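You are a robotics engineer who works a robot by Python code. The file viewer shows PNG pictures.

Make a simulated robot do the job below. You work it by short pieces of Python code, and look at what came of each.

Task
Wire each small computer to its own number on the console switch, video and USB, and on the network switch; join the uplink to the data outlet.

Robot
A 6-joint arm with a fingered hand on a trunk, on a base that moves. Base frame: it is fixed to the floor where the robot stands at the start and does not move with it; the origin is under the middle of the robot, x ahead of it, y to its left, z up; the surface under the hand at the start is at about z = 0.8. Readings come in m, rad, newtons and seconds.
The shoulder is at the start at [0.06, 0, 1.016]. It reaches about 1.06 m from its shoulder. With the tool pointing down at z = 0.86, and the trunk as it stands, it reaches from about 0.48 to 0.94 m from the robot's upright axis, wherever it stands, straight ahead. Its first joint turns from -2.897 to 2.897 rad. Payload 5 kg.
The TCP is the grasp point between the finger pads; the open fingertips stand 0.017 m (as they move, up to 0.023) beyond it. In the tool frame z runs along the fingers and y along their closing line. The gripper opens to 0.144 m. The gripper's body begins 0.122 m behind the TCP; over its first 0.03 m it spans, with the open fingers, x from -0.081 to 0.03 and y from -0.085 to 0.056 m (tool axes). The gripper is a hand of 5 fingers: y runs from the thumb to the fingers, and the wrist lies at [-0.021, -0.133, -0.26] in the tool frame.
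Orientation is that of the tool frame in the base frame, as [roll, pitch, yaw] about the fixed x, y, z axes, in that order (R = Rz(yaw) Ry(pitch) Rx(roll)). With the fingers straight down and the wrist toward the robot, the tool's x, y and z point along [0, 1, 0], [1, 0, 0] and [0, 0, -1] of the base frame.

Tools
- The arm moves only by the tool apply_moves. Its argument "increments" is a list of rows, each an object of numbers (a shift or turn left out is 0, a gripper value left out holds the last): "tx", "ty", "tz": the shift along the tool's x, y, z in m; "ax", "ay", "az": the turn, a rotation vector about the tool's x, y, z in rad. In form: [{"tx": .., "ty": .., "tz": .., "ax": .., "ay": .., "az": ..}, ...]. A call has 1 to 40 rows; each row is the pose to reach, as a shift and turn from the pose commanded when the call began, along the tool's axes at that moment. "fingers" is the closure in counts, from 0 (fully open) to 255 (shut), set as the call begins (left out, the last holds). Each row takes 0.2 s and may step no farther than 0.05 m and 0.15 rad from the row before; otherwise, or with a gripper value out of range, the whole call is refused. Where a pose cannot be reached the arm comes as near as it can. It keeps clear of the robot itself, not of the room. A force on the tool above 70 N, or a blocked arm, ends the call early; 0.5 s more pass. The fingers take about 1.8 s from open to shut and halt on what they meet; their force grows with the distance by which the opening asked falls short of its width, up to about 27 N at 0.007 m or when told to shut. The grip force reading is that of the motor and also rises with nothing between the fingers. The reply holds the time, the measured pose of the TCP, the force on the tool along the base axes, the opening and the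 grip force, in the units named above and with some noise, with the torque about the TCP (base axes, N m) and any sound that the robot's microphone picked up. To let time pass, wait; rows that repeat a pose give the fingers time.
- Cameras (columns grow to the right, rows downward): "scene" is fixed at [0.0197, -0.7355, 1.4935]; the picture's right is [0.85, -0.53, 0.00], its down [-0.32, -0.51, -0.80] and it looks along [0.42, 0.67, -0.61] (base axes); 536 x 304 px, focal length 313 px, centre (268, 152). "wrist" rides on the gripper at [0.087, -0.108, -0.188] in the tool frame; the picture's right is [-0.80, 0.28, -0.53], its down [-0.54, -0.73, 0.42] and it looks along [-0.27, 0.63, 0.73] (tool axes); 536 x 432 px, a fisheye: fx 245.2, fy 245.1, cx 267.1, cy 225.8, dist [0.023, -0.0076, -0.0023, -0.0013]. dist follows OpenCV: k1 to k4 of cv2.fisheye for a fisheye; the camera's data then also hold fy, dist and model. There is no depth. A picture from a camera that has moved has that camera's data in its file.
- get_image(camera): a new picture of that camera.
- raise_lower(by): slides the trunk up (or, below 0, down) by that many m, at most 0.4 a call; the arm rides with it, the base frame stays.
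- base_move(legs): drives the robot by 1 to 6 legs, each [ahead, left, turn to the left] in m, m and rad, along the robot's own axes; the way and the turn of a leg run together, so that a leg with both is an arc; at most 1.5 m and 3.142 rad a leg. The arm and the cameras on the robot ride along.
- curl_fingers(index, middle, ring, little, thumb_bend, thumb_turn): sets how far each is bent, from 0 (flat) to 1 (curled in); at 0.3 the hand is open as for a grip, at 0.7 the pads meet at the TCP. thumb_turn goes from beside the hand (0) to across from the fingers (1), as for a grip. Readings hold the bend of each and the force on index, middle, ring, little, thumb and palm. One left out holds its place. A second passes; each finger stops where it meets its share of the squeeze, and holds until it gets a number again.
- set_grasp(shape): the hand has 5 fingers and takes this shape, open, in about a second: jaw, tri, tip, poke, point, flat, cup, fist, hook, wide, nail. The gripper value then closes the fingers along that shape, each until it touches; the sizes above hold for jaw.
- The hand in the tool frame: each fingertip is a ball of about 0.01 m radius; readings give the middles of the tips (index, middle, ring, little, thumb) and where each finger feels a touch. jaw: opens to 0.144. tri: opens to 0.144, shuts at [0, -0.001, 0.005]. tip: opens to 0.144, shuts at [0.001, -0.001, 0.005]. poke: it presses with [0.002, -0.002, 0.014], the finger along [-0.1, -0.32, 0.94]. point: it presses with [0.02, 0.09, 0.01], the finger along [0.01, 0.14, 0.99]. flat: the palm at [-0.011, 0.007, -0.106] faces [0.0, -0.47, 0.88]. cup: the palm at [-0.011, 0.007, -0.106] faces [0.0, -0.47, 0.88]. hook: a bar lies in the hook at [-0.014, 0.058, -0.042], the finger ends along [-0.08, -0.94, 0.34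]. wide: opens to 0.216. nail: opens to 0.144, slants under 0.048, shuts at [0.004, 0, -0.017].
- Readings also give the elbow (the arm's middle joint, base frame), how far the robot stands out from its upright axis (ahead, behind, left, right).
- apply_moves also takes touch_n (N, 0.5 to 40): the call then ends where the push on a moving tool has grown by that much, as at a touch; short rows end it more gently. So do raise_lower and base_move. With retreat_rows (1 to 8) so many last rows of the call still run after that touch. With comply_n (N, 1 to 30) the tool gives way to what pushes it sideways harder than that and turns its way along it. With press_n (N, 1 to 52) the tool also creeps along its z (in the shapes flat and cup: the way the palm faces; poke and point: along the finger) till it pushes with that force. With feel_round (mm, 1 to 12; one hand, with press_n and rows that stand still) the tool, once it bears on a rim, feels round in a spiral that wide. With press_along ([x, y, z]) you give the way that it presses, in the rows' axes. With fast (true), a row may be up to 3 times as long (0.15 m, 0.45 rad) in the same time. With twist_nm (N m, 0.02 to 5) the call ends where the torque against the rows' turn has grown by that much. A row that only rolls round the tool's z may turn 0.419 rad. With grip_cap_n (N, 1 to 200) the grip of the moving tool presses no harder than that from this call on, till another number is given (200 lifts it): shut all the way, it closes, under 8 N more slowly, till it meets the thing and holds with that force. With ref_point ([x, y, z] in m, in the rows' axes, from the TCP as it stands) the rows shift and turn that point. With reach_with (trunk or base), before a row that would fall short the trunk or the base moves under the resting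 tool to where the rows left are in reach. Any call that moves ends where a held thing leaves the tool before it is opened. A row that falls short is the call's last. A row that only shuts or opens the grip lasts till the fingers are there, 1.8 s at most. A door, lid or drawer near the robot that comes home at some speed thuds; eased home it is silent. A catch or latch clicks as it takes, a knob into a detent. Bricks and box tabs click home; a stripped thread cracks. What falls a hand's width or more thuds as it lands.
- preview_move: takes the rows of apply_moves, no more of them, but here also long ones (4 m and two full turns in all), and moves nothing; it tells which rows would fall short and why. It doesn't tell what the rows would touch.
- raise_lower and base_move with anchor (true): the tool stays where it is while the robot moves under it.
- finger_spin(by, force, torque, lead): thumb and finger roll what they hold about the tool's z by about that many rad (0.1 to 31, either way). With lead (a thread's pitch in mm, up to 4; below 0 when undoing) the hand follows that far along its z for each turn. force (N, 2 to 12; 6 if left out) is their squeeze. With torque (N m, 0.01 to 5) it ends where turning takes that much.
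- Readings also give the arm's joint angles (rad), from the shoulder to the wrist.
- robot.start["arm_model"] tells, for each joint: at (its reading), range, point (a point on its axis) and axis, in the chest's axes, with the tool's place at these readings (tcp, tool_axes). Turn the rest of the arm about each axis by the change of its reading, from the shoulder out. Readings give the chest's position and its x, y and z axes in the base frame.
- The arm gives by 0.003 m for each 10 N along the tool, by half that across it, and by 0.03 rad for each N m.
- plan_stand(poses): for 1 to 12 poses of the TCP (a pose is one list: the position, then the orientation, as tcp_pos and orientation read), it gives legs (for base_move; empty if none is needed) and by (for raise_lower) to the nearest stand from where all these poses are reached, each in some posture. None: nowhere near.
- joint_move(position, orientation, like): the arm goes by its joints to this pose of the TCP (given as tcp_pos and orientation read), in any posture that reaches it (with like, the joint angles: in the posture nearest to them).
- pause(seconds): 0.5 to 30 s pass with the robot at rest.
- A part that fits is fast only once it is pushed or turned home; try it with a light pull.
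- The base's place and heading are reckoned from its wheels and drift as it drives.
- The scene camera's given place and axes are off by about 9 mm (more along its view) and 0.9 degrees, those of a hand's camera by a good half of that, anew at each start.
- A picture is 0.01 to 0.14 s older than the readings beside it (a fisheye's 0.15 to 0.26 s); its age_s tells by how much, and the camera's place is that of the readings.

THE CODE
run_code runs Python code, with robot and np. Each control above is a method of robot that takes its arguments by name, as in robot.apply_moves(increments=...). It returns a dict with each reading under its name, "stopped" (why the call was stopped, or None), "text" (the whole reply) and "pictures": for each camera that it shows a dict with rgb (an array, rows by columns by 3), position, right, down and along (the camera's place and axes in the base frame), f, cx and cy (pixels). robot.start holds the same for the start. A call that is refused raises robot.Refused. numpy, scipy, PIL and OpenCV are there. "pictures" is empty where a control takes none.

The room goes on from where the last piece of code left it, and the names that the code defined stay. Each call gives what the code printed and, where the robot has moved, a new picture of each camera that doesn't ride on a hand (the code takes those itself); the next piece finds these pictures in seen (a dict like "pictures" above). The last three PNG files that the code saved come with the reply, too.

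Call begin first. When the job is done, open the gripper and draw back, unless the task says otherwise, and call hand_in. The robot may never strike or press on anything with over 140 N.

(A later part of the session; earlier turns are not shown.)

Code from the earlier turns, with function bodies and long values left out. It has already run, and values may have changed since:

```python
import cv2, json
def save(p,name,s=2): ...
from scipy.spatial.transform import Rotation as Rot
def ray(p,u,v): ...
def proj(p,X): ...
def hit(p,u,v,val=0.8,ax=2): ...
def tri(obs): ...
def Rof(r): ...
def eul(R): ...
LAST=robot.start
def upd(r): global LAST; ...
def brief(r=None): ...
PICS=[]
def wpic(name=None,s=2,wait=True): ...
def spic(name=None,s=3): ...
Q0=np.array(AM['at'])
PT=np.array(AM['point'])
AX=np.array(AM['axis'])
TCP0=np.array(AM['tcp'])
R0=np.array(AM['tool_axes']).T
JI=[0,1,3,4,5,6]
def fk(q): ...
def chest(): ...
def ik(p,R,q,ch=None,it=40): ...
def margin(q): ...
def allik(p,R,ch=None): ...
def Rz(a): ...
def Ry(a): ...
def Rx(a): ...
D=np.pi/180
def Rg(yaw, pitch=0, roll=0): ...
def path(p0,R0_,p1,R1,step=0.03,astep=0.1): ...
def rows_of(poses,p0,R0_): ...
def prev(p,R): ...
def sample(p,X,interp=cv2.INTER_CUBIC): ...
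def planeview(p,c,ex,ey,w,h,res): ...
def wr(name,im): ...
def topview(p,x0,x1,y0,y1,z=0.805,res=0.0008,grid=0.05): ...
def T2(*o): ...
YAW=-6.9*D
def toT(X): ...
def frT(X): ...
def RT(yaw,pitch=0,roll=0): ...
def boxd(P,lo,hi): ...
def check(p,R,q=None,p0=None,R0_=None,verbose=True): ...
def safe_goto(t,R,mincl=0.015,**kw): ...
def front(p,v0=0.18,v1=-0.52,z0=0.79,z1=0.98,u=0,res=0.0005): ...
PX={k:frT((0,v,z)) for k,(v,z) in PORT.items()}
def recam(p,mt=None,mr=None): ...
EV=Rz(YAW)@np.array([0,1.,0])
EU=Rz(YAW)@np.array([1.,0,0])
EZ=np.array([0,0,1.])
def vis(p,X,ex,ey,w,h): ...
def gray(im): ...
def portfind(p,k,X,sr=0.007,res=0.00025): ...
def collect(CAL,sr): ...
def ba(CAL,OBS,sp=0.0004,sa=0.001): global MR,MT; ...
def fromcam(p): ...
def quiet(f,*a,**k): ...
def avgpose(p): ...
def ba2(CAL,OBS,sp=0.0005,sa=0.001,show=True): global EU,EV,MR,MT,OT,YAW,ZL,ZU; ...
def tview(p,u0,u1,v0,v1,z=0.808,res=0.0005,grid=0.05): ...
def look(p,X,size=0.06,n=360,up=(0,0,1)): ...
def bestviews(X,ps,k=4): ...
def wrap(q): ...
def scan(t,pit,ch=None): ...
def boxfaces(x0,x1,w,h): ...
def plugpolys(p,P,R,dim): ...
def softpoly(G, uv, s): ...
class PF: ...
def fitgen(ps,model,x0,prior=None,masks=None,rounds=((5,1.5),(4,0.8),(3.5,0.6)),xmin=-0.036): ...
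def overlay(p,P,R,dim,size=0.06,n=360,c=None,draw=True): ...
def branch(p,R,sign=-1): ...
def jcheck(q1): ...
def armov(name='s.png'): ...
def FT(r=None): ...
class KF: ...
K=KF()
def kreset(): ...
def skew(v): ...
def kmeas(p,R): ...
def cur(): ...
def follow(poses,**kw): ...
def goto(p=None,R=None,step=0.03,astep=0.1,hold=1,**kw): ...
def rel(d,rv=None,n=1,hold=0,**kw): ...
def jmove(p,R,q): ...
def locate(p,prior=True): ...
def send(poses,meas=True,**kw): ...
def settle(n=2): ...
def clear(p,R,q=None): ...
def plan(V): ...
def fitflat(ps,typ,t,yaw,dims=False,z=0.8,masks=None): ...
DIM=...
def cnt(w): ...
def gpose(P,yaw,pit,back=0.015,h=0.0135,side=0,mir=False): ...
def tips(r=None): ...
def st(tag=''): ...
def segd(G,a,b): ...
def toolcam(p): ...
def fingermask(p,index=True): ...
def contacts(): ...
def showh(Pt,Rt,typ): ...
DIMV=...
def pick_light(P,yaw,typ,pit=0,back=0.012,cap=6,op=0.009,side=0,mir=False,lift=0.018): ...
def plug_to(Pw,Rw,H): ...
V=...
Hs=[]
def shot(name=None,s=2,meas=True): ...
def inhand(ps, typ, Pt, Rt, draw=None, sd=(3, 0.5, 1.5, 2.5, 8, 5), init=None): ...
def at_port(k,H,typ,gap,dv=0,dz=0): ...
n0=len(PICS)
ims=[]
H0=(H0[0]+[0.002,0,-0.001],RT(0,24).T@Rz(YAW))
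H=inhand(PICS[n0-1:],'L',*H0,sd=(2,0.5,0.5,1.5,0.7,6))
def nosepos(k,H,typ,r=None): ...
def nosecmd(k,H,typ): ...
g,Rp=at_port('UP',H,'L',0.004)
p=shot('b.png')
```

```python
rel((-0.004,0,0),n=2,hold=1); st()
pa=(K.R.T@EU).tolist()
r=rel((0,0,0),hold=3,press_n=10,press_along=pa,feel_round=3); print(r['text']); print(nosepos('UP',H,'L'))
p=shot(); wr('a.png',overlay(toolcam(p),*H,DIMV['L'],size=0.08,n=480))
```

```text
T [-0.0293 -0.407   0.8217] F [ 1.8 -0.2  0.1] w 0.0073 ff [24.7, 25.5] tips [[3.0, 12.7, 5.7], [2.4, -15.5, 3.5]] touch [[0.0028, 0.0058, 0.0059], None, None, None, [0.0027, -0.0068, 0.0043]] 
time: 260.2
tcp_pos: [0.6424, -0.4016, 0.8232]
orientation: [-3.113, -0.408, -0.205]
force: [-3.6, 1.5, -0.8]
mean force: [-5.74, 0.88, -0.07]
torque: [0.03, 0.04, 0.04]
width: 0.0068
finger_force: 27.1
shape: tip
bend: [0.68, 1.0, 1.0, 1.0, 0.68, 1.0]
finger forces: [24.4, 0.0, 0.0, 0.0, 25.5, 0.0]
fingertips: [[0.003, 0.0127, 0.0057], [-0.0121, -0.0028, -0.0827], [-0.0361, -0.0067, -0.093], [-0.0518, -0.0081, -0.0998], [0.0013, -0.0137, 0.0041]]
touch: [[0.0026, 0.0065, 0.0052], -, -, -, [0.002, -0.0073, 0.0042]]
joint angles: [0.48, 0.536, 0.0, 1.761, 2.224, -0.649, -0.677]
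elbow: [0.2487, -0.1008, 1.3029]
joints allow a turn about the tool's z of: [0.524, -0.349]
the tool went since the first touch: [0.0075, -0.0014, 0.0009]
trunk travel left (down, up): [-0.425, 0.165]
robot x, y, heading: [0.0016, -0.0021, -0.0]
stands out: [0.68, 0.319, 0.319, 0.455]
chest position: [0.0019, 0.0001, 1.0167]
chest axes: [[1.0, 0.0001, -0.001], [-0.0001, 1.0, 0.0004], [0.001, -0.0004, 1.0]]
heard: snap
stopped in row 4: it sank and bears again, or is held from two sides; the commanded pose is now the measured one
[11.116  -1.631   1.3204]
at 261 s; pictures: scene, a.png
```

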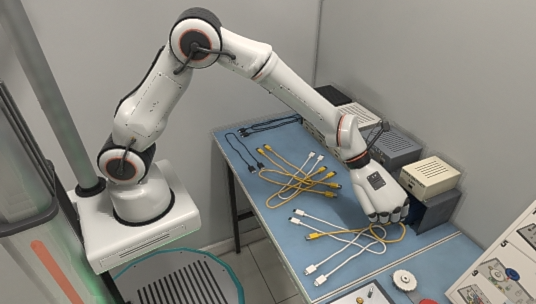

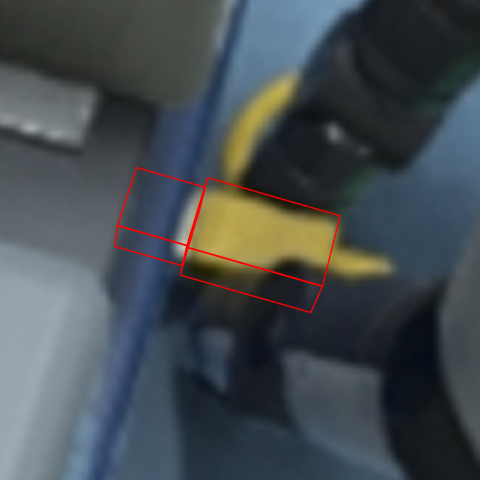

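```python
def heard(r=None):
    r=r or LAST; return [l for l in r['text'].split('\n') if l.startswith('heard')]
print([k for k in LAST])
ims=[]
for i in range(10):
    rel((0.0015,0,0),hold=2); print(np.round(nosecmd('UP',H,'L'),1),np.round(nosepos('UP',H,'L'),1),np.round(FT(),1),np.round(tips()*1e3,1).tolist(),heard())
    if i%3==1 or FT()[0]<-16: p=shot(); ims.append(overlay(toolcam(p),*H,DIMV['L'],size=0.06,n=360))
    if FT()[0]<-16: break
wr('a.png',np.hstack(ims))
```

```text
['stopped', 'text', 'time', 'tcp_pos', 'orientation', 'force', 'mean force', 'torque', 'width', 'finger_force', 'shape', 'bend', 'finger forces', 'fingertips', 'touch', 'joint angles', 'elbow', 'trunk travel left (down, up)', 'robot x, y, heading', 'stands out', 'chest position', 'chest axes', 'pictures']
[12.6 -1.6  1.3] [11.3 -1.9  0.9] [-5.2  1.9 -0.8] [[3.0, 12.7, 5.7], [1.9, -15.4, 3.7]] []
[14.1 -1.6  1.3] [12.  -2.1  0.7] [-8.2  1.8  0. ] [[3.0, 12.7, 5.7], [1.9, -15.4, 3.7]] []
[15.6 -1.6  1.3] [12.5 -2.1  0.7] [-8.6  2.1 -0.4] [[3.0, 12.7, 5.7], [1.9, -15.4, 3.7]] []
[17.1 -1.6  1.3] [12.8 -2.5 -0.2] [-13.4   3.    0.4] [[3.0, 12.7, 5.7], [1.9, -15.4, 3.7]] []
[18.6 -1.6  1.3] [12.9 -2.3 -0.1] [-14.3   3.3  -0.4] [[3.0, 12.7, 5.7], [1.9, -15.4, 3.7]] []
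[20.1 -1.6  1.3] [15.7 -2.9  0.2] [-16.2   4.6   0.1] [[2.3, 13.3, 5.6], [-2.6, -15.7, 3.1]] []
[21.6 -1.6  1.3] [16.5 -1.9  2.5] [-16.    4.3   0.7] [[2.7, 12.2, 5.9], [-2.8, -15.7, 3.1]] []
[23.1 -1.6  1.3] [18.5 -1.9  2.1] [-17.1   3.7   1.8] [[1.8, 12.8, 5.8], [-4.1, -14.6, 3.6]] []
at 269 s; pictures: scene, a.png
```

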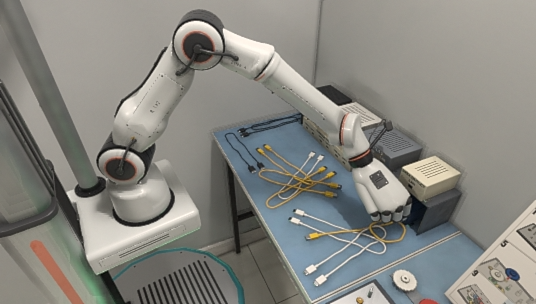

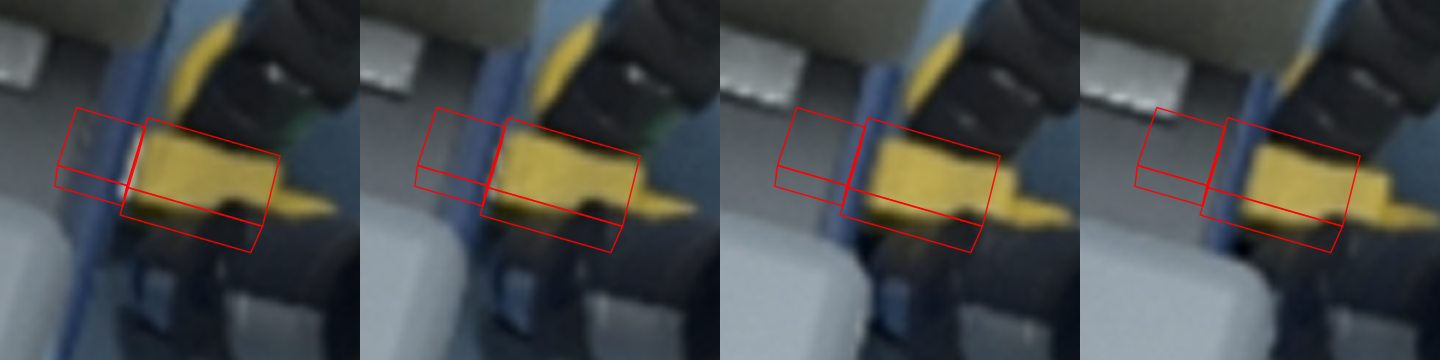

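```python
for i in range(12):
    rel((-0.0015,0,0),hold=2); print(np.round(nosecmd('UP',H,'L'),1),np.round(nosepos('UP',H,'L'),1),np.round(FT(),1),heard())
    if FT()[0]>3.5: break
rel((0.0025,0,0),hold=2); st()
rel((0,0,0),hold=3,fingers=cnt(0.026)); st('open')
rel((-0.02,0,0.045),n=4,hold=1); kreset()
safe_goto((-0.075,-0.43,0.87),RT(15,50)); p=shot('b.png'); Pp=PX['UP']; wr('a.png',np.hstack([overlay(p,Pp,Rz(YAW),DIMV['L'],size=0.07,n=490,draw=d) for d in (0,1)]))
```

```text
[21.6 -1.6  1.3] [18.4 -1.8  2.5] [-14.1   2.3   0.6] []
[20.1 -1.6  1.3] [17.8 -2.8  1.4] [-10.9   2.4   0.2] []
[18.6 -1.6  1.3] [17.3 -2.6  1.3] [-8.4  2.1  0. ] []
[17.1 -1.6  1.3] [15.6 -1.7  0.5] [-5.4  0.  -0.1] []
[15.6 -1.6  1.3] [15.2 -1.7  0.6] [-3.4  0.4 -0.1] []
[14.6 -1.5  0.8] [14.9 -1.4  0.7] [ 0.2 -1.  -0.5] []
[13.1 -1.5  0.8] [14.5 -1.4  0.6] [ 4.6 -1.  -0.1] []
 T [-0.0163 -0.4075  0.8224] F [ 1.3 -0.1  0.2] w 0.0071 ff [25.8, 25.8] tips [[1.8, 12.8, 5.8], [-1.8, -15.2, 4.1]] touch [[0.0019, 0.007, 0.0065], None, None, None, [-0.0017, -0.0063, 0.0037]] 
open T [-0.0162 -0.4074  0.8223] F [ 0.3 -0.1  0.4] w 0.0291 ff [0.1, 0.0] tips [[0.3, 24.8, 6.4], [-0.6, -25.9, 4.2]] touch None
at 281 s; pictures: scene, b.png, a.png
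```

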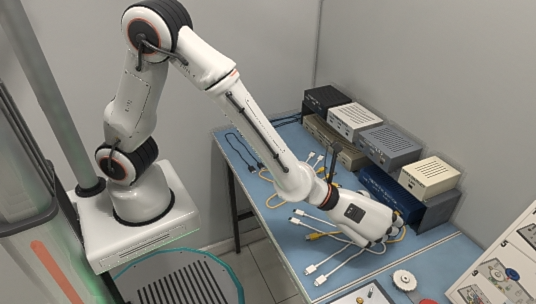

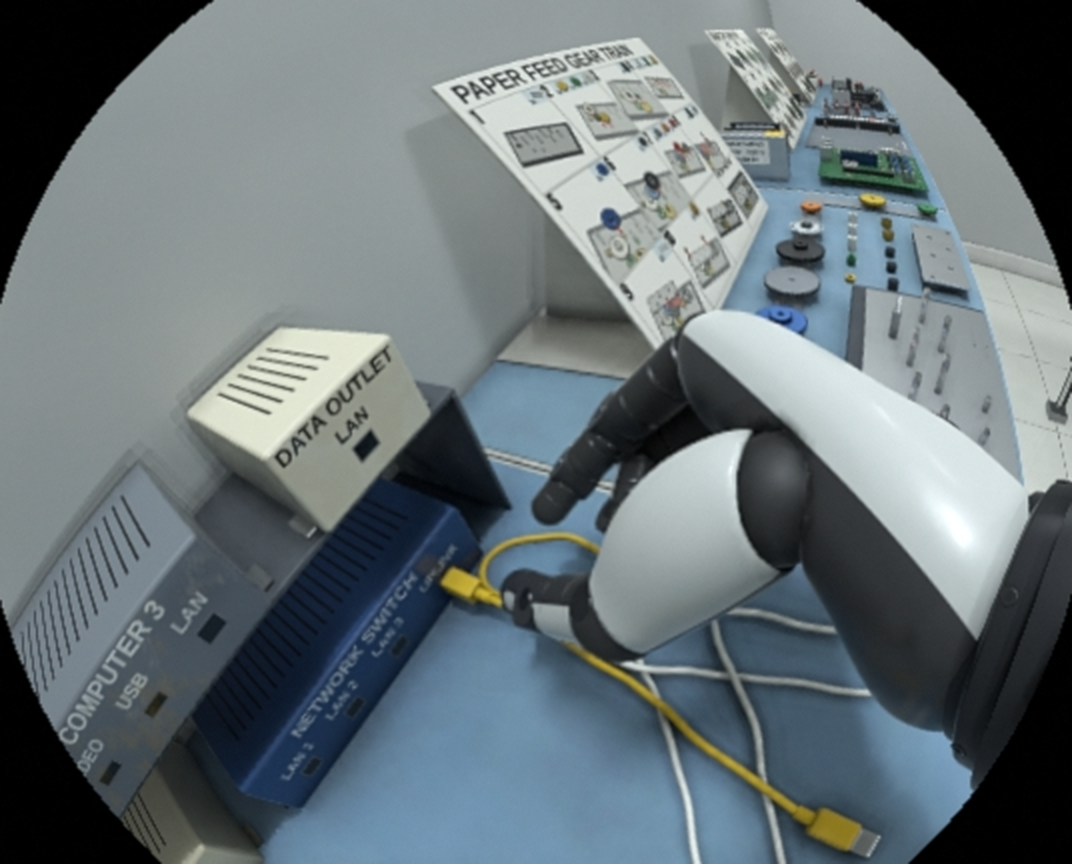

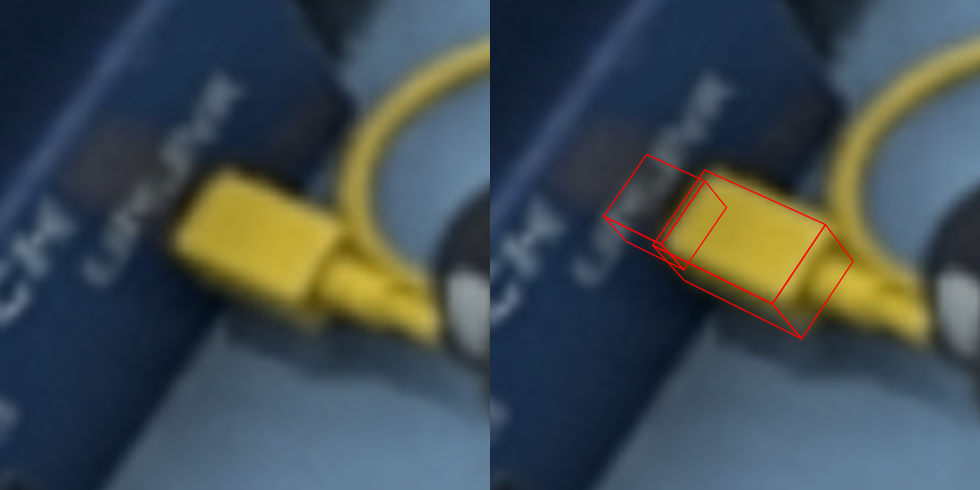

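```python
def rodr(a,t):
    Kx=skew(a); return np.eye(3)+np.sin(t)*Kx+(1-np.cos(t))*Kx@Kx
AXN=[a_/max(np.linalg.norm(a_),1e-9) for a_ in AX]
def fk(q):
    R=np.eye(3);t=np.zeros(3);pts=[];axs=[]
    for i in JI:
        pts.append(R@PT[i]+t);axs.append(R@AXN[i]); Ri=rodr(AXN[i],q[i]-Q0[i]); t=R@(PT[i]-Ri@PT[i])+t;R=R@Ri
    return R@TCP0+t,R@R0,np.array(pts),np.array(axs)
def chain(poses,q=None):
    q=np.array(LAST['joint angles']) if q is None else q; p0,R0_=cur(); M=9;J=0;E=0;C={}
    for p,R in poses:
        q,m,j,e,cl=check(p,R,q,p0,R0_,verbose=False); M=min(M,m);J=max(J,j);E=max(E,e);p0,R0_=p,R
        for k,v in cl.items(): C[k]=min(C.get(k,9),v)
        if M<-0.1: break
    return q,M,J,E,C
def yp(R):
    # tool yaw and pitch in the bench frame (deg), assuming no roll
    Rb=Rz(-YAW)@R; y=np.arctan2(Rb[0,1],-Rb[1,1]); return y/D,np.arctan2(Rb[2,0],-Rb[2,2])/D
def route(t1,R1,z=0.875,sense=None,us=(None,-0.13,-0.2),mincl=0.004,verbose=False):
    p0,R0_=cur(); t0=toT(p0); t1=np.array(t1,float); y0,a0=yp(R0_); y1,a1=yp(R1); dy=(y1-y0+180)%360-180; best=None
    dys=[dy]+([dy-360*np.sign(dy)] if abs(dy)>60 else [])
    if sense: dys=[d for d in dys if d*sense>0]
    for d in dys:
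      for um in us:
        for pm in (None,10,-5,-25,40):
            n=max(2,int(np.ceil(abs(d)/35))); ps=[]
            if t0[2]<z-0.003: ps.append((frT((t0[0],t0[1],z)),R0_))
            za=max(t0[2],z);zb=max(t1[2],z)
            for k in range(1,n+1):
                s=k/n; w=0 if k==n else 1; t=t0+(t1-t0)*s; t[2]=za+(zb-za)*s
                if um is not None and w: t[0]=um
                ps.append((frT(t),R1 if k==n else RT(y0+d*s,a0+(a1-a0)*s if pm is None else pm)))
            if t1[2]<z-0.001: ps.append((frT(t1),R1))
            q,M,J,E,C=chain(ps); c0=clear(p0,R0_); ok=M>0.1 and J<0.25 and E<0.002 and all(C[k]>=min(mincl,c0[k]-0.001) for k in C)
            if verbose: print(round(d),um,pm,np.round(q,2),round(M,2),round(J,2),C)
            if ok: return ps
    return None
def travel(t1,R1,step=0.025,astep=0.09,z=0.875,sense=None,mincl=0.004,us=(None,-0.13,-0.2),**kw):
    ps=route(t1,R1,z,sense,us,mincl)
    if ps is None: print('NO ROUTE',t1,yp(R1)); raise RuntimeError('no route')
    p0,R0_=cur(); poses=[]
    for p,R in ps: poses+=path(p0,R0_,p,R,step,astep); p0,R0_=p,R
    r=follow(poses+[poses[-1]],**kw); e=np.linalg.norm(np.array(r['tcp_pos'])-ps[-1][0])
    if r['stopped'] or e>0.006: print(r['text'][-300:],e); raise RuntimeError('travel failed')
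    return r
safe_goto((-0.17,-0.35,1.02),RT(25,30)); p1=frT((-0.17,-0.33,1.02));R1=RT(25,10); q1=branch(p1,R1,1); print(LAST['joint angles'],q1,jcheck(q1))
if min(jcheck(q1)[0].values())>0.06:
    jmove(p1,R1,q1)
    travel((-0.15,-0.27,0.88),RT(90,0,8)); p=shot('b.png'); wr('a.png',tview(PICS[-1],-0.35,0.0,-0.32,0.1,res=0.0004,z=0.805))
```

```text
REFUSED (-0.17, -0.35, 1.02) [ 0.76 -0.21  0.    2.21 -2.87 -0.39  3.78] -0.781801086915697 0.4845874488305082 5.815035037877851e-05 {'table': 0.068, 'dev': 0.063, 'wall': 0.247, 'back': 0.196}
[0.812, 0.363, 0.0, 2.162, -0.222, -0.504, 1.463] [ 0.528  -0.1317  0.      2.0407 -0.6986  0.8029  0.8761] ({'table': 0.058, 'dev': 0.055, 'wall': 0.265, 'back': 0.188}, array([-0.17  , -0.431 ,  0.8701]), array([-0.0723, -0.33  ,  1.02  ]))
at 281 s; pictures: none, as the robot has not moved
```

```python
safe_goto((-0.09,-0.40,0.98),RT(15,50)); q1=branch(p1,R1,1); print(LAST['joint angles'],q1,jcheck(q1))
if min(jcheck(q1)[0].values())>0.06:
    jmove(p1,R1,q1)
    safe_goto((-0.15,-0.27,0.88),RT(90,0,8)); p=shot('b.png'); wr('a.png',tview(PICS[-1],-0.35,0.0,-0.32,0.1,res=0.0004,z=0.805))
```

```text
[0.78, 0.065, 0.0, 2.213, -0.562, -0.232, 1.7] [ 0.5284 -0.1311  0.      2.04   -0.6981  0.8029  0.8754] ({'table': 0.166, 'dev': 0.074, 'wall': 0.264, 'back': 0.206}, array([-0.17  , -0.4007,  0.9784]), array([-0.0908, -0.33  ,  1.02  ]))
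[0.527, -0.133, 0.0, 2.039, -0.702, 0.805, 0.873] None
at 288 s; pictures: scene, b.png, a.png
```

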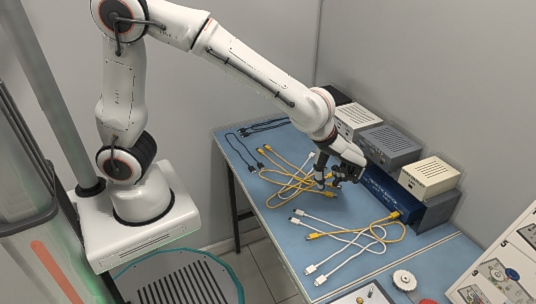

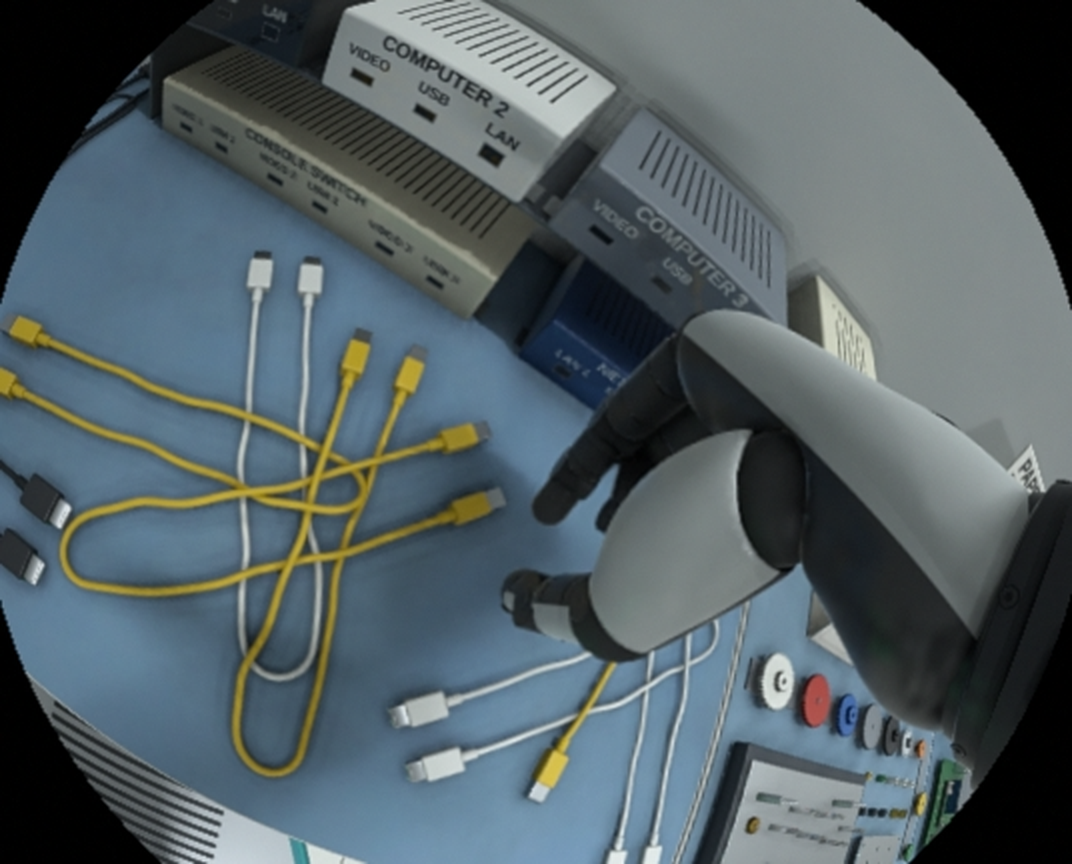

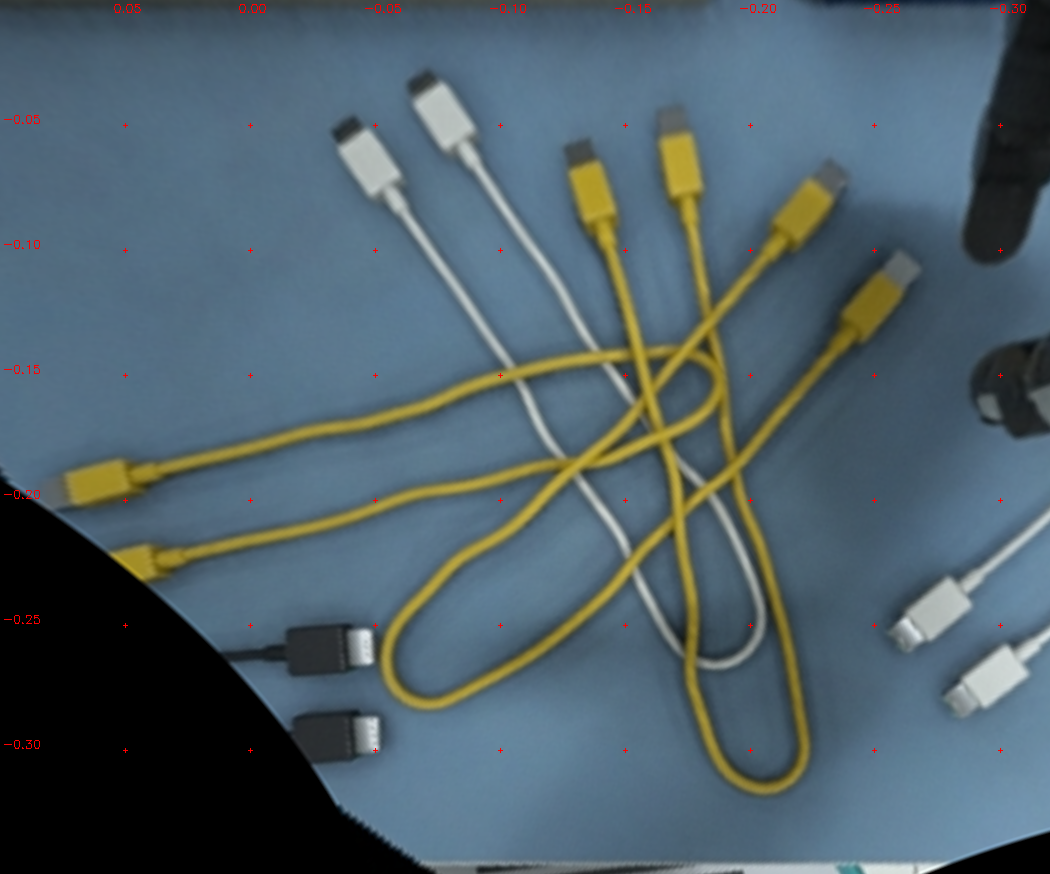

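```python
def fitflat(ps,typ,t,yaw,z=0.8,masks=None,wide=False):
    dm=np.array(DIMV[typ]); 
    def model(x):
        R=Rz(YAW+yaw*D+x[2]*0.04); c=frT((t[0]+x[0]/1e3,t[1]+x[1]/1e3,z+DIM[typ][2]/2))-Rz(YAW+yaw*D)@[0.008,0,0]
        return c+R@[0.008,0,0],R,dm
    x,c,sd=fitgen(ps,model,np.zeros(3),masks=masks,rounds=(((7,2.5),) if wide else ())+((5,1.5),(4,0.8),(3.5,0.6))); P,R,dm=model(x)
    return P,R,dm,yaw+x[2]*.04/D,np.round(c,2)
IMS=[]
def flush(name='a.png',per=4):
    global IMS
    if IMS:
        n=330; L=[cv2.resize(i,(n,n)) if i.shape[:2]!=(n,n) else i for i in IMS]; per=min(per,len(L)); L+=[np.zeros((n,n,3),np.uint8)]*(-len(L)%per)
        wr(name,np.vstack([np.hstack(L[i:i+per]) for i in range(0,len(L),per)]))
    IMS=[]
def see(typ,t,yaw,z=0.8,p=None,wide=True,show=True,size=0.08):
    p=p or shot(); P,R,dm,y,c_=fitflat([p],typ,t,yaw,z,[fingermask(p)],wide)
    print('see',typ,toT(P),'yaw %.1f'%y,c_)
    if show: IMS.append(overlay(p,P,R,dm,size=size,n=330))
    return P,y
def viewpose(t,tyaw,pit=15,off=(0.042,0.0,0.03),zmin=0.85):
    R=RT(tyaw,pit); g=frT((t[0],t[1],0.806))-R@np.array(off); g[2]=max(g[2],zmin); return toT(g),R
def view(t,tyaw,pit=15,**kw):
    travel(*viewpose(t,tyaw,pit),fingers=cnt(0.025),**kw); settle(1); return shot()
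def stack(H,typ,ped,ptyp,dx=0.0,zped=None,opn=0.010):
    Pb,yb=ped; Rb=Rz(YAW+yb*D); zb=0.8+DIM[ptyp][2] if zped is None else zped; Pw=Pb+Rb@[dx,0,0]; Pw[2]=zb+DIM[typ][2]/2
    g,Rp=plug_to(Pw,Rb,H)
    if np.linalg.norm(g-K.p)<0.08 and np.linalg.norm(Rot.from_matrix(Rp@K.R.T).as_rotvec())<0.5: goto(np.r_[g[:2],max(K.p[2],g[2]+0.008)],Rp,step=0.012)
    else: travel(toT(g+[0,0,0.01]),Rp,z=0.86,step=0.015,astep=0.07)
    goto(g+[0,0,0.005],Rp); settle(1)
    if contacts() is None: raise RuntimeError('lost')
    return Pw,yb,g,Rp
def setdown(g,Rp,typ,opn=0.010):
    goto(g+[0,0,0.0003],Rp,step=0.002,hold=2); f=FT(); rel((0,0,0),hold=3,fingers=cnt(DIM[typ][1]+opn)); print('set F',np.round(f,1))
def regrip(P,y,typ,pit=25,back=0.0155,mir=False,zb=None):
    zb=P[2]-DIM[typ][2]/2; h=max(P[2]-0.8+0.0003,0.0116*np.cos(pit*D)+0.008*np.sin(pit*D)+0.0008)
    for it in range(2):
        g,Rp=gpose(P,y,pit,back=back,h=h,mir=mir); goto(g+[0,0,0.003],Rp,step=0.005,astep=0.06); settle(1)
        P2,y2=see(typ,toT(P)[:2],y,z=zb,wide=False,show=False); ch=np.linalg.norm(P2-P)>0.0012 or abs(y2-y)>2.5; P,y=P2,y2
        if not ch: break
    g,Rp=gpose(P,y,pit,back=back,h=h,mir=mir); goto(g,Rp,step=0.002); P,y=see(typ,toT(P)[:2],y,z=zb,wide=False)
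    H=(K.R.T@(P-K.p),K.R.T@Rz(YAW+y*D)); rel((0,0,0),hold=2,fingers=255,grip_cap_n=6); rel((0,0,0),hold=2); st('regrip')
    if contacts() is None: raise RuntimeError('no grip')
    rel((0,0,0.012),n=3,hold=0); rel((0,0,0),hold=3,fingers=255,grip_cap_n=CAP[0]); st('firm'); 
    if contacts() is None: raise RuntimeError('lost')
    return H
CAP=[20]
p=view((-0.1,-0.245),-41); A=see('L',(-0.077,-0.228),-42,p=p); B=see('L',(-0.114,-0.256),-41,p=p); flush(); print(LAST['joint angles'])
```

```text
see L [-0.0785 -0.2286  0.8056] yaw -38.3 [0.19]
see L [-0.1148 -0.2559  0.8056] yaw -37.5 [0.22]
[0.073, 0.438, 0.0, 1.798, -1.101, 1.553, 2.276]
at 297 s; pictures: scene, a.png
```

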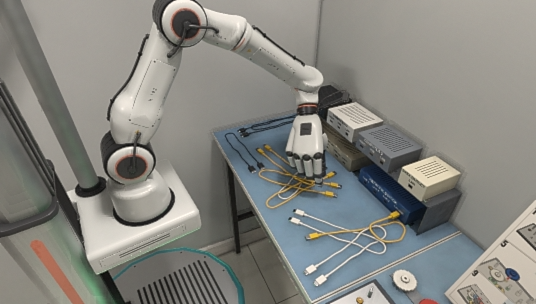

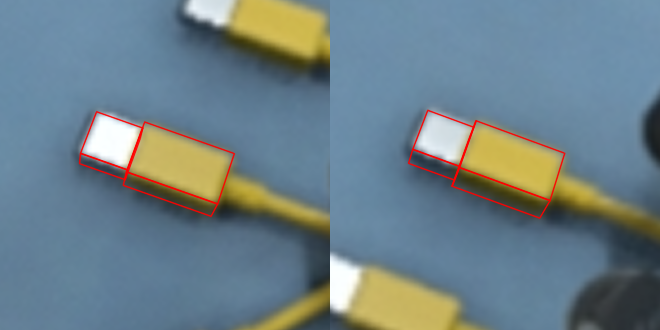

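```python
def deep(typ,A,B,ptyp=None,lp=3,lmir=False,pit=25,mir=False,dx=0.0,side=0,op=0.009):
    ptyp=ptyp or typ
    H=pick_light(*A,typ,pit=lp,mir=lmir,side=side,op=op)
    if H is None: raise RuntimeError('pick failed')
    Pw,yb,g,Rp=stack(H,typ,B,ptyp,dx); p=shot(); H2=inhand([PICS[-1]],typ,*H,IMS,sd=(1.5,0.7,0.7,2,2.5,5)); showh(*H,typ); showh(*H2,typ)
    Rb=Rz(YAW+yb*D); dy=Rot.from_matrix(H[1].T@H2[1]).as_rotvec()[2]; Hc=(H2[0],H[1]@Rz(dy)); c1=H[0]-H[1][:,0]*0.012; c2=H2[0]-H2[1][:,0]*0.012
    c2=c2+H[1][:,2]*(H[1][:,2]@(c1-c2)); Hc=(c2+Hc[1][:,0]*0.012,Hc[1]); g,Rp=plug_to(Pw,Rb,Hc); goto(g+[0,0,0.004],Rp)
    setdown(g,Rp,typ); P,y=see(typ,toT(Pw)[:2],yb,z=0.8+DIM[ptyp][2],wide=False)
    if np.linalg.norm(P-Pw)>0.004 or abs(y-yb)>15: raise RuntimeError('stack off')
    return regrip(P,y,typ,pit,mir=mir)
try: H0=deep('L',A,B,lp=8); shot(); H=inhand([PICS[-1]],'L',*H0,IMS,sd=(2,0.5,0.5,1.5,0.7,6)); showh(*H0,'L'); showh(*H,'L')
finally: flush()
```

```text
closed T [-0.0893 -0.2204  0.8166] F [0.4 0.6 2.5] w 0.0109 ff [4.6, 6.3] tips [[2.3, 15.0, 5.7], [0.3, -15.9, 4.5]] touch [[0.0019, 0.007, 0.0057], None, None, None, [-0.0021, -0.0103, 0.0092]] 
lifted T [-0.0889 -0.2212  0.8338] F [0.1 0.3 0.5] w 0.0109 ff [4.5, 4.5] tips [[2.3, 15.0, 5.7], [0.3, -15.9, 4.5]] touch [[0.0015, 0.0066, 0.0062], None, None, None, [-0.0004, -0.0074, 0.0059]] 
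  nose [23.6 -1.6 14.5] roll -0.2 yaw -0.1 pitch 8.0 contacts in plug [[-10.3, -8.3, 5.1], [-12.5, 6.0, 3.7]]
  nose [24.3  0.6 14.7] roll -0.5 yaw -3.4 pitch 7.8 contacts in plug [[-10.6, -7.5, 5.2], [-13.6, 6.7, 4.0]]
set F [-1.2 -0.8 10. ]
see L [-0.1132 -0.2568  0.8168] yaw -33.5 [0.59]
off [ 0.0004 -0.0008 -0.0059] 0.011128844821877083 5]
robot x, y, heading: [0.0016, -0.0021, -0.0]
stands out: [0.65, 0.319, 0.319, 0.319]
chest position: [0.0, 0.0, 1.0163]
chest axes: [[1.0, 0.0, -0.0009], [0.0, 1.0, -0.0002], [0.0009, 0.0002, 1.0]]
see L [-0.1136 -0.2551  0.8168] yaw -33.8 [0.84]
see L [-0.1143 -0.2549  0.8168] yaw -33.8 [0.8]
see L [-0.1153 -0.2554  0.8168] yaw -34.4 [0.91]
regrip T [-0.129  -0.2452  0.8219] F [-0.1  0.1  0.4] w 0.0135 ff [2.0, 2.2] tips [[1.1, 15.6, 4.5], [-0.1, -16.7, 4.1]] touch [[0.0031, 0.0073, 0.0052], None, None, None, [-0.0023, -0.0081, 0.0022]] 
firm T [-0.1289 -0.2464  0.8324] F [ 0.1  0.3 -0. ] w 0.0135 ff [6.9, 7.1] tips [[1.0, 13.8, 4.4], [0.6, -16.1, 2.7]] touch [[0.0021, 0.0068, 0.0051], None, None, None, [-0.0024, -0.0078, 0.0028]] 
  nose [24.5 -0.  16.5] roll -0.1 yaw -0.6 pitch 25.1 contacts in plug [[-13.9, -7.5, 0.6], [-18.0, 6.5, 0.9]]
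  nose [28.1  4.5 17.6] roll 0.4 yaw -7.4 pitch 25.2 contacts in plug [[-17.1, -6.5, 0.1], [-22.8, 6.9, 0.3]]
at 331 s; pictures: scene, a.png
```

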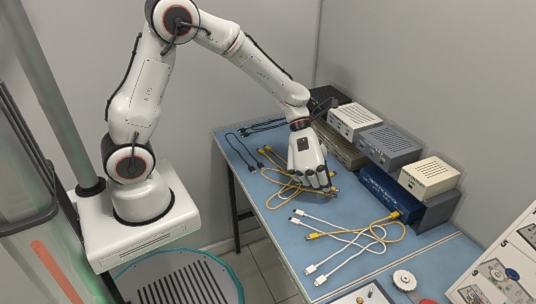

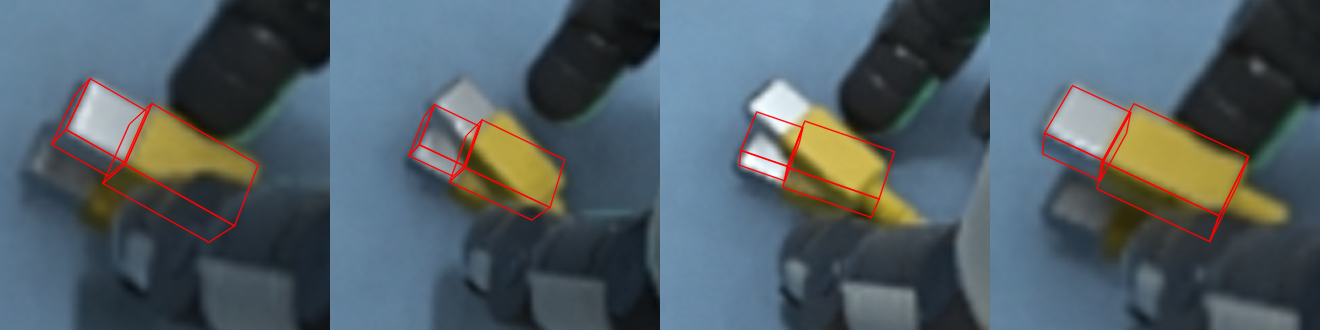

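```python
LOG=[]
_send2=send
def send(poses,meas=True,**kw):
    k0=K.p.copy(); r=_send2(poses,meas,**kw)
    ex=[l for l in r['text'].split('\n') if l.split(':')[0] not in r and not l.startswith('joints allow')]
    LOG.append((r['time'],np.round(toT(poses[-1][0])*1e3,1),np.round((np.array(r['tcp_pos'])-poses[-1][0])@Rz(YAW)*1e3,1),np.round((K.p-poses[-1][0])@Rz(YAW)*1e3,1),np.round(FT(r),1),r['finger forces'][0],r['finger forces'][4],round(r['chest position'][2],4),kw,ex)); return r
def showlog(n=10):
    for l in LOG[-n:]: print(*l)
settle(1)
for i in range(6):
    rel((0,0,-0.002),hold=2)
    if FT()[2]>1.5: break
rel((0,0,0),hold=3,fingers=cnt(0.026)); rel((-0.01,0.008,0.01),n=2,hold=1); showlog(12); p=shot('b.png')
best=sorted([fitflat([p],'L',(-0.114,-0.259),y,0.8112,[fingermask(p)]) for y in (-30,-45,-60,-75)],key=lambda f:f[4][0])
for f in best: print(toT(f[0]),f[3],f[4])
P,R,dm,y,c_=best[0]; IMS.append(overlay(p,P,R,dm,size=0.08,n=330)); flush()
```

```text
331.1 [-129.5 -246.2  834.6] [-1.2  0.  -0.3] [-0.2  0.  -0.1] [-0.4  0.2 -0.6] 7.0 7.1 1.0163 {} []
331.7 [-129.7 -246.2  833. ] [ 1.  -0.8  0.2] [ 0.1 -0.1  0. ] [-0.3  0.1 -0.3] 7.0 7.2 1.0162 {} []
332.4 [-129.6 -246.3  831.1] [ 0.3 -0.6 -0.1] [ 0.  -0.1 -0. ] [ 0.2 -0.1 -0.3] 7.1 7.3 1.0163 {} []
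333.2 [-129.5 -246.3  829.1] [ 0.3  0.4 -0.7] [ 0.   0.  -0.1] [ 0.3  0.2 -0.2] 7.0 7.3 1.0163 {} []
334.2 [-129.5 -246.3  826.9] [ 0.4  0.1 -0.7] [ 0.   0.  -0.1] [ 0.1  0.7 -0.2] 7.1 7.1 1.0163 {} []
334.9 [-129.4 -246.3  824.8] [-0.6 -0.2 -0.1] [-0.1 -0.  -0. ] [ 0.5  0.  -0. ] 7.2 7.2 1.0163 {} []
336.1 [-129.5 -246.3  822.8] [-1.2  1.7 -0.6] [-0.1  0.2 -0.1] [-0.2 -0.3  0. ] 6.9 7.1 1.0163 {} []
337.0 [-129.6 -246.1  820.7] [-0.9 -0.6  0.4] [-0.1 -0.1  0.1] [0.5 0.1 0.3] 7.4 7.6 1.0163 {} []
339.0 [-129.8 -246.2  820.8] [ 0.8  1.1 -0.2] [0. 0. 0.] [ 0.2 -0.1  0.2] 0.1 0.1 1.0163 {'fingers': 206} []
339.8 [-139.8 -238.2  830.8] [0.  1.2 0.1] [0.  0.2 0. ] [-0.3 -0.3  0.1] 0.1 0.0 1.0162 {} []
[-0.1152 -0.2649  0.8168] -71.71103734422584 [0.71]
[-0.1071 -0.2573  0.8168] -46.51638481395621 [0.74]
[-0.1147 -0.2575  0.8168] -27.72255935460188 [0.79]
[-0.1154 -0.2555  0.8168] -35.590092796330644 [0.81]
at 340 s; pictures: scene, b.png, a.png
```

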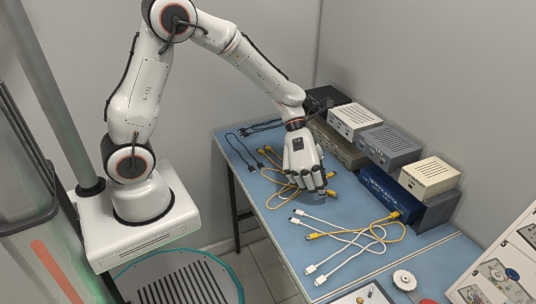

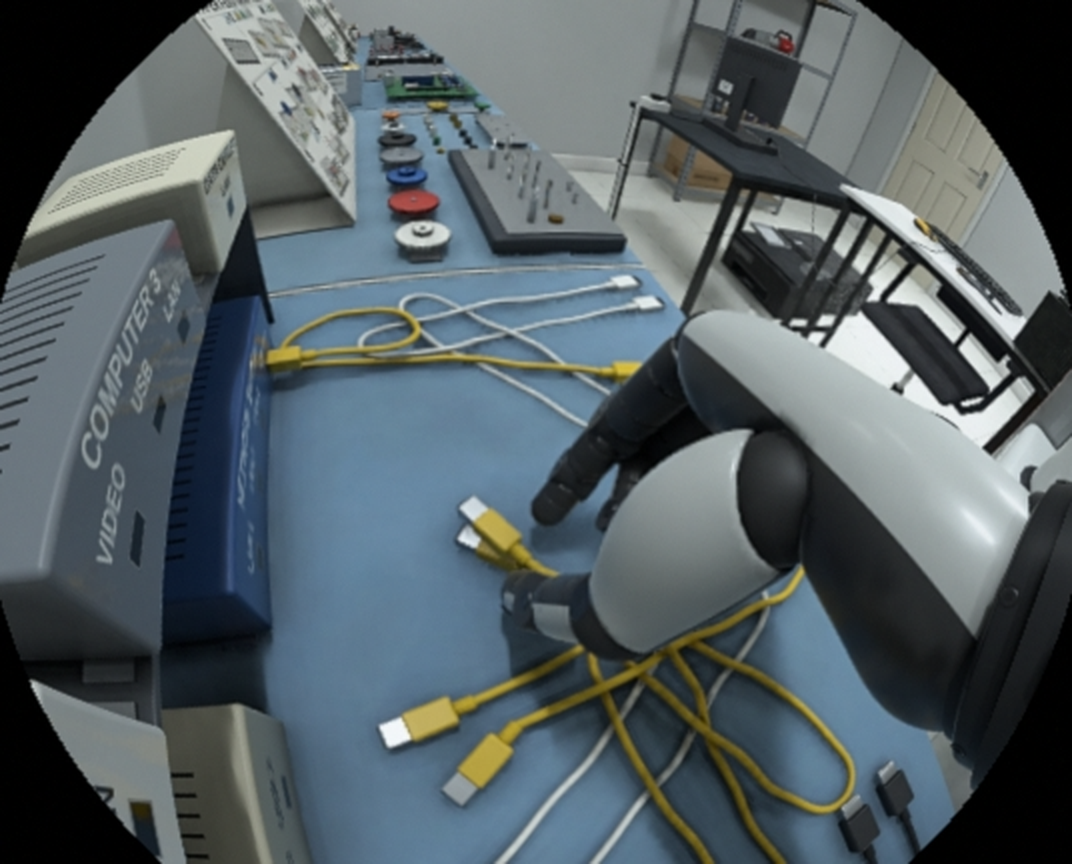

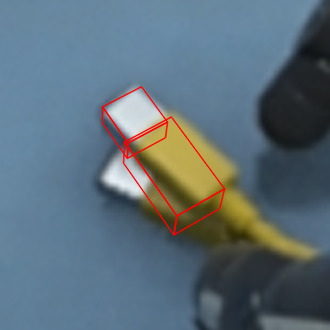

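```python
ps=[p]
for ty,pit in [(30,15),(100,0)]:
    ps.append(view((-0.114,-0.257),ty,pit))
wr('a.png',np.hstack([look(q,frT((-0.12,-0.252,0.812)),size=0.08,n=440) for q in ps]))
```

```text
at 352 s; pictures: scene, a.png
```

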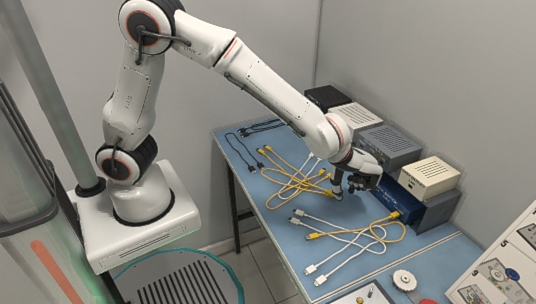

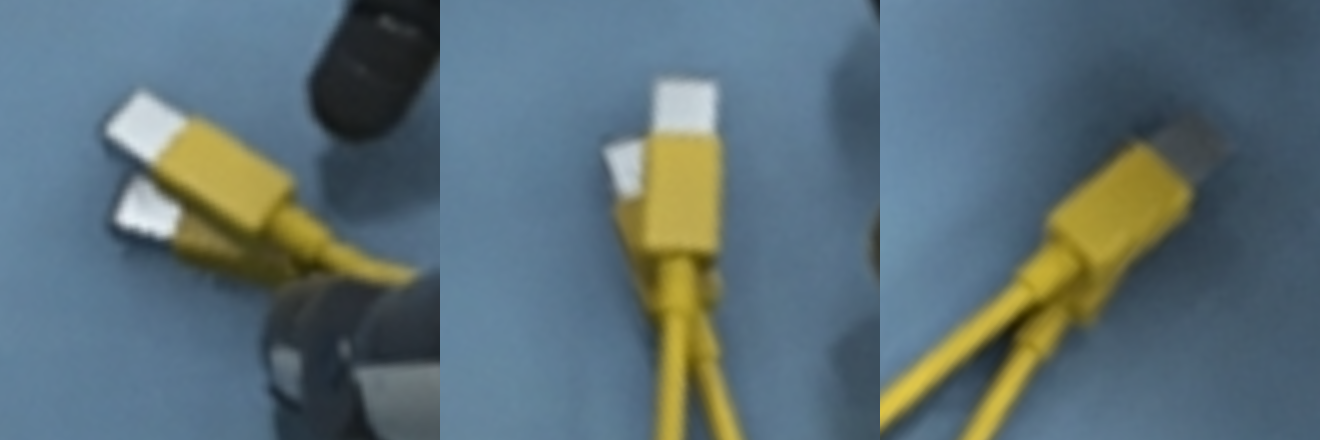

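```python
fs=sorted([fitflat(ps,'L',t,y,0.8112,[fingermask(q) for q in ps]) for y in (-55,-62) for t in [(-0.111,-0.263),(-0.114,-0.266)]],key=lambda f:f[4].sum())
for f in fs: print(toT(f[0]),f[3],f[4])
P,R,dm,y,c_=fs[0]; IMS+=[overlay(q,P,R,dm,size=0.08,n=330) for q in ps]
g,Rp=gpose(P,y,25,back=0.0155,h=0.0171); travel(toT(g+[0,0,0.02]),Rp,z=0.86,fingers=cnt(0.024)); goto(g+[0,0,0.002],Rp,step=0.006); settle(2); goto(g,Rp); p=shot(); IMS.append(overlay(p,P,R,dm,size=0.08,n=330)); flush(); showlog(7)
```

```text
[-0.1168 -0.2649  0.8168] -59.23140129208943 [0.39 0.29 0.24]
[-0.1168 -0.2649  0.8168] -59.23153646440974 [0.39 0.29 0.24]
[-0.1168 -0.2649  0.8168] -59.234724504697766 [0.39 0.29 0.24]
[-0.1147 -0.2641  0.8168] -67.35056679274307 [0.74 0.51 0.41]
360.3 [-126.7 -250.2  841.1] [-0.9  1.   0.4] [-0.5  0.6  0.3] [-1.  -0.2 -0.3] 0.0 0.0 1.0172 {'fingers': 210} []
361.6 [-126.7 -250.2  823.1] [ 0.1 -0.4 -0.7] [ 0.1 -0.1 -0.3] [-0.1  0.4  0.3] 0.0 0.0 1.0172 {} []
362.1 [-126.6 -250.3  824.2] [ 0.1  0.4 -0.5] [ 0.   0.1 -0.2] [-0.6  0.4 -0.4] 0.0 0.1 1.0172 {} []
362.9 [-126.6 -250.2  822.5] [-0.7 -0.4 -0.1] [-0.2 -0.1 -0. ] [-0.4 -0.1  0.3] 0.1 0.0 1.0172 {} []
363.5 [-126.7 -250.3  824. ] [0.1 1.  0.6] [0.  0.2 0.1] [0.2 0.  0.5] 0.0 0.0 1.0172 {} []
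363.9 [-126.7 -250.1  822.6] [1.3 0.6 0.3] [0.2 0.1 0.1] [-0.4  0.5 -0.5] 0.1 0.1 1.0171 {} []
364.4 [-126.7 -250.2  821.1] [-0.8 -0.3  0.3] [-0.1 -0.   0.1] [ 0.1 -0.5 -0.8] 0.1 0.0 1.0172 {} []
at 365 s; pictures: scene, a.png
```

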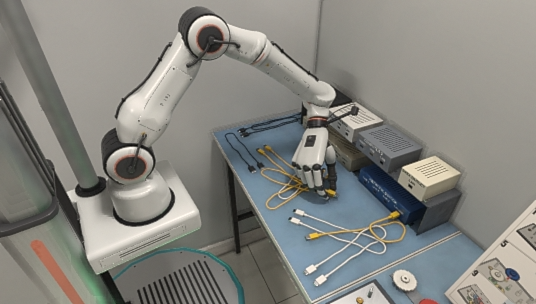

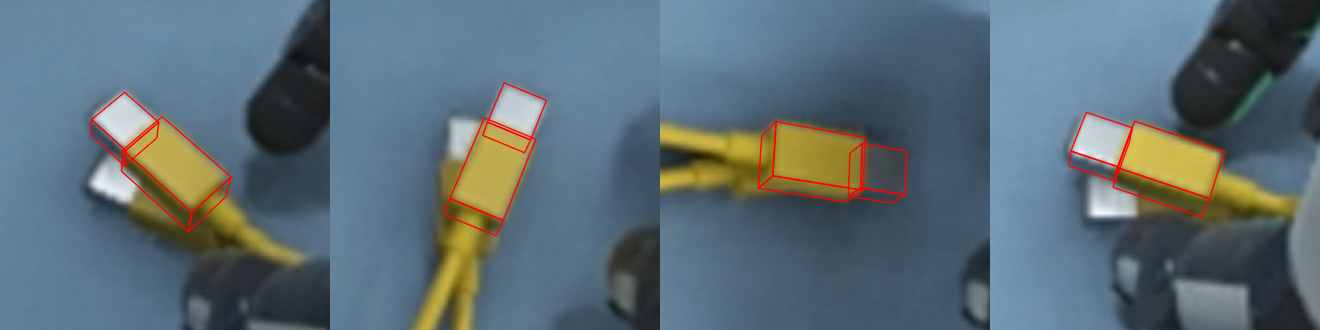

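```python
H0=(K.R.T@(P-K.p),K.R.T@Rz(YAW+y*D)); rel((0,0,0),hold=2,fingers=255,grip_cap_n=6); rel((0,0,0),hold=3); st('regrip')
rel((0,0,0.012),n=3); rel((0,0,0),hold=4,fingers=255,grip_cap_n=20); st('firm'); shot()
TIGHT=(2,0.5,0.5,1.5,0.7,6)
H=inhand([PICS[-1]],'L',*H0,IMS,sd=TIGHT); showh(*H0,'L'); showh(*H,'L')
def present(k,typ,H0,H,z=None,sense=None,dz0=0.012):
    g,Rp=at_port(k,H,typ,0.03,0,dz0); travel(toT(g),Rp,z=z or max(0.865,g[2]),step=0.018,astep=0.08,sense=sense); st('at '+k)
    if contacts() is None: raise RuntimeError('lost')
    n0=len(PICS); shot()
    g,Rp=at_port(k,H,typ,0.018,0,0.003); goto(g,Rp,step=0.01); shot()
    H=inhand(PICS[n0:],typ,*H0,IMS,sd=TIGHT); showh(*H,typ); return H
H=present('N3','L',H0,H); flush(); save(PICS[-1],'b.png')
```

```text
regrip T [-0.1276 -0.2505  0.8214] F [-0.1  0.2 -0.1] w 0.0091 ff [5.6, 5.7] tips [[1.3, 14.3, 5.3], [-0.3, -17.8, 4.1]] touch [[0.0006, 0.0058, 0.0057], None, None, None, [-0.0009, -0.0083, 0.004]] 
firm T [-0.1268 -0.2517  0.8343] F [-0.1  0.2 -0.5] w 0.0087 ff [18.7, 18.9] tips [[2.4, 12.8, 6.9], [1.0, -15.8, 4.4]] touch [[0.0032, 0.0061, 0.0062], None, None, None, [0.0006, -0.0085, 0.0043]] 
  nose [25.1 -1.2 16.5] roll 0.1 yaw 0.0 pitch 24.9 contacts in plug [[-12.7, -6.6, -0.4], [-14.4, 6.8, 1.3]]
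  nose [26.2 -2.8 16.6] roll 0.1 yaw 5.2 pitch 25.0 contacts in plug [[-14.4, -5.8, -0.7], [-14.9, 7.7, 1.0]]
at N3 T [-0.0598 -0.3543  0.8348] F [-0.2 -0.2  0.5] w 0.0088 ff [18.7, 18.8] tips [[2.4, 12.8, 6.9], [1.3, -16.0, 4.8]] touch [[0.003, 0.0062, 0.0058], None, None, None, [0.0022, -0.0081, 0.0038]] 
  nose [26.7 -0.2 16.9] roll -0.4 yaw -0.0 pitch 25.2 contacts in plug [[-14.1, -5.7, -0.1], [-16.1, 7.5, 0.7]]
at 377 s; pictures: scene, a.png, b.png
```

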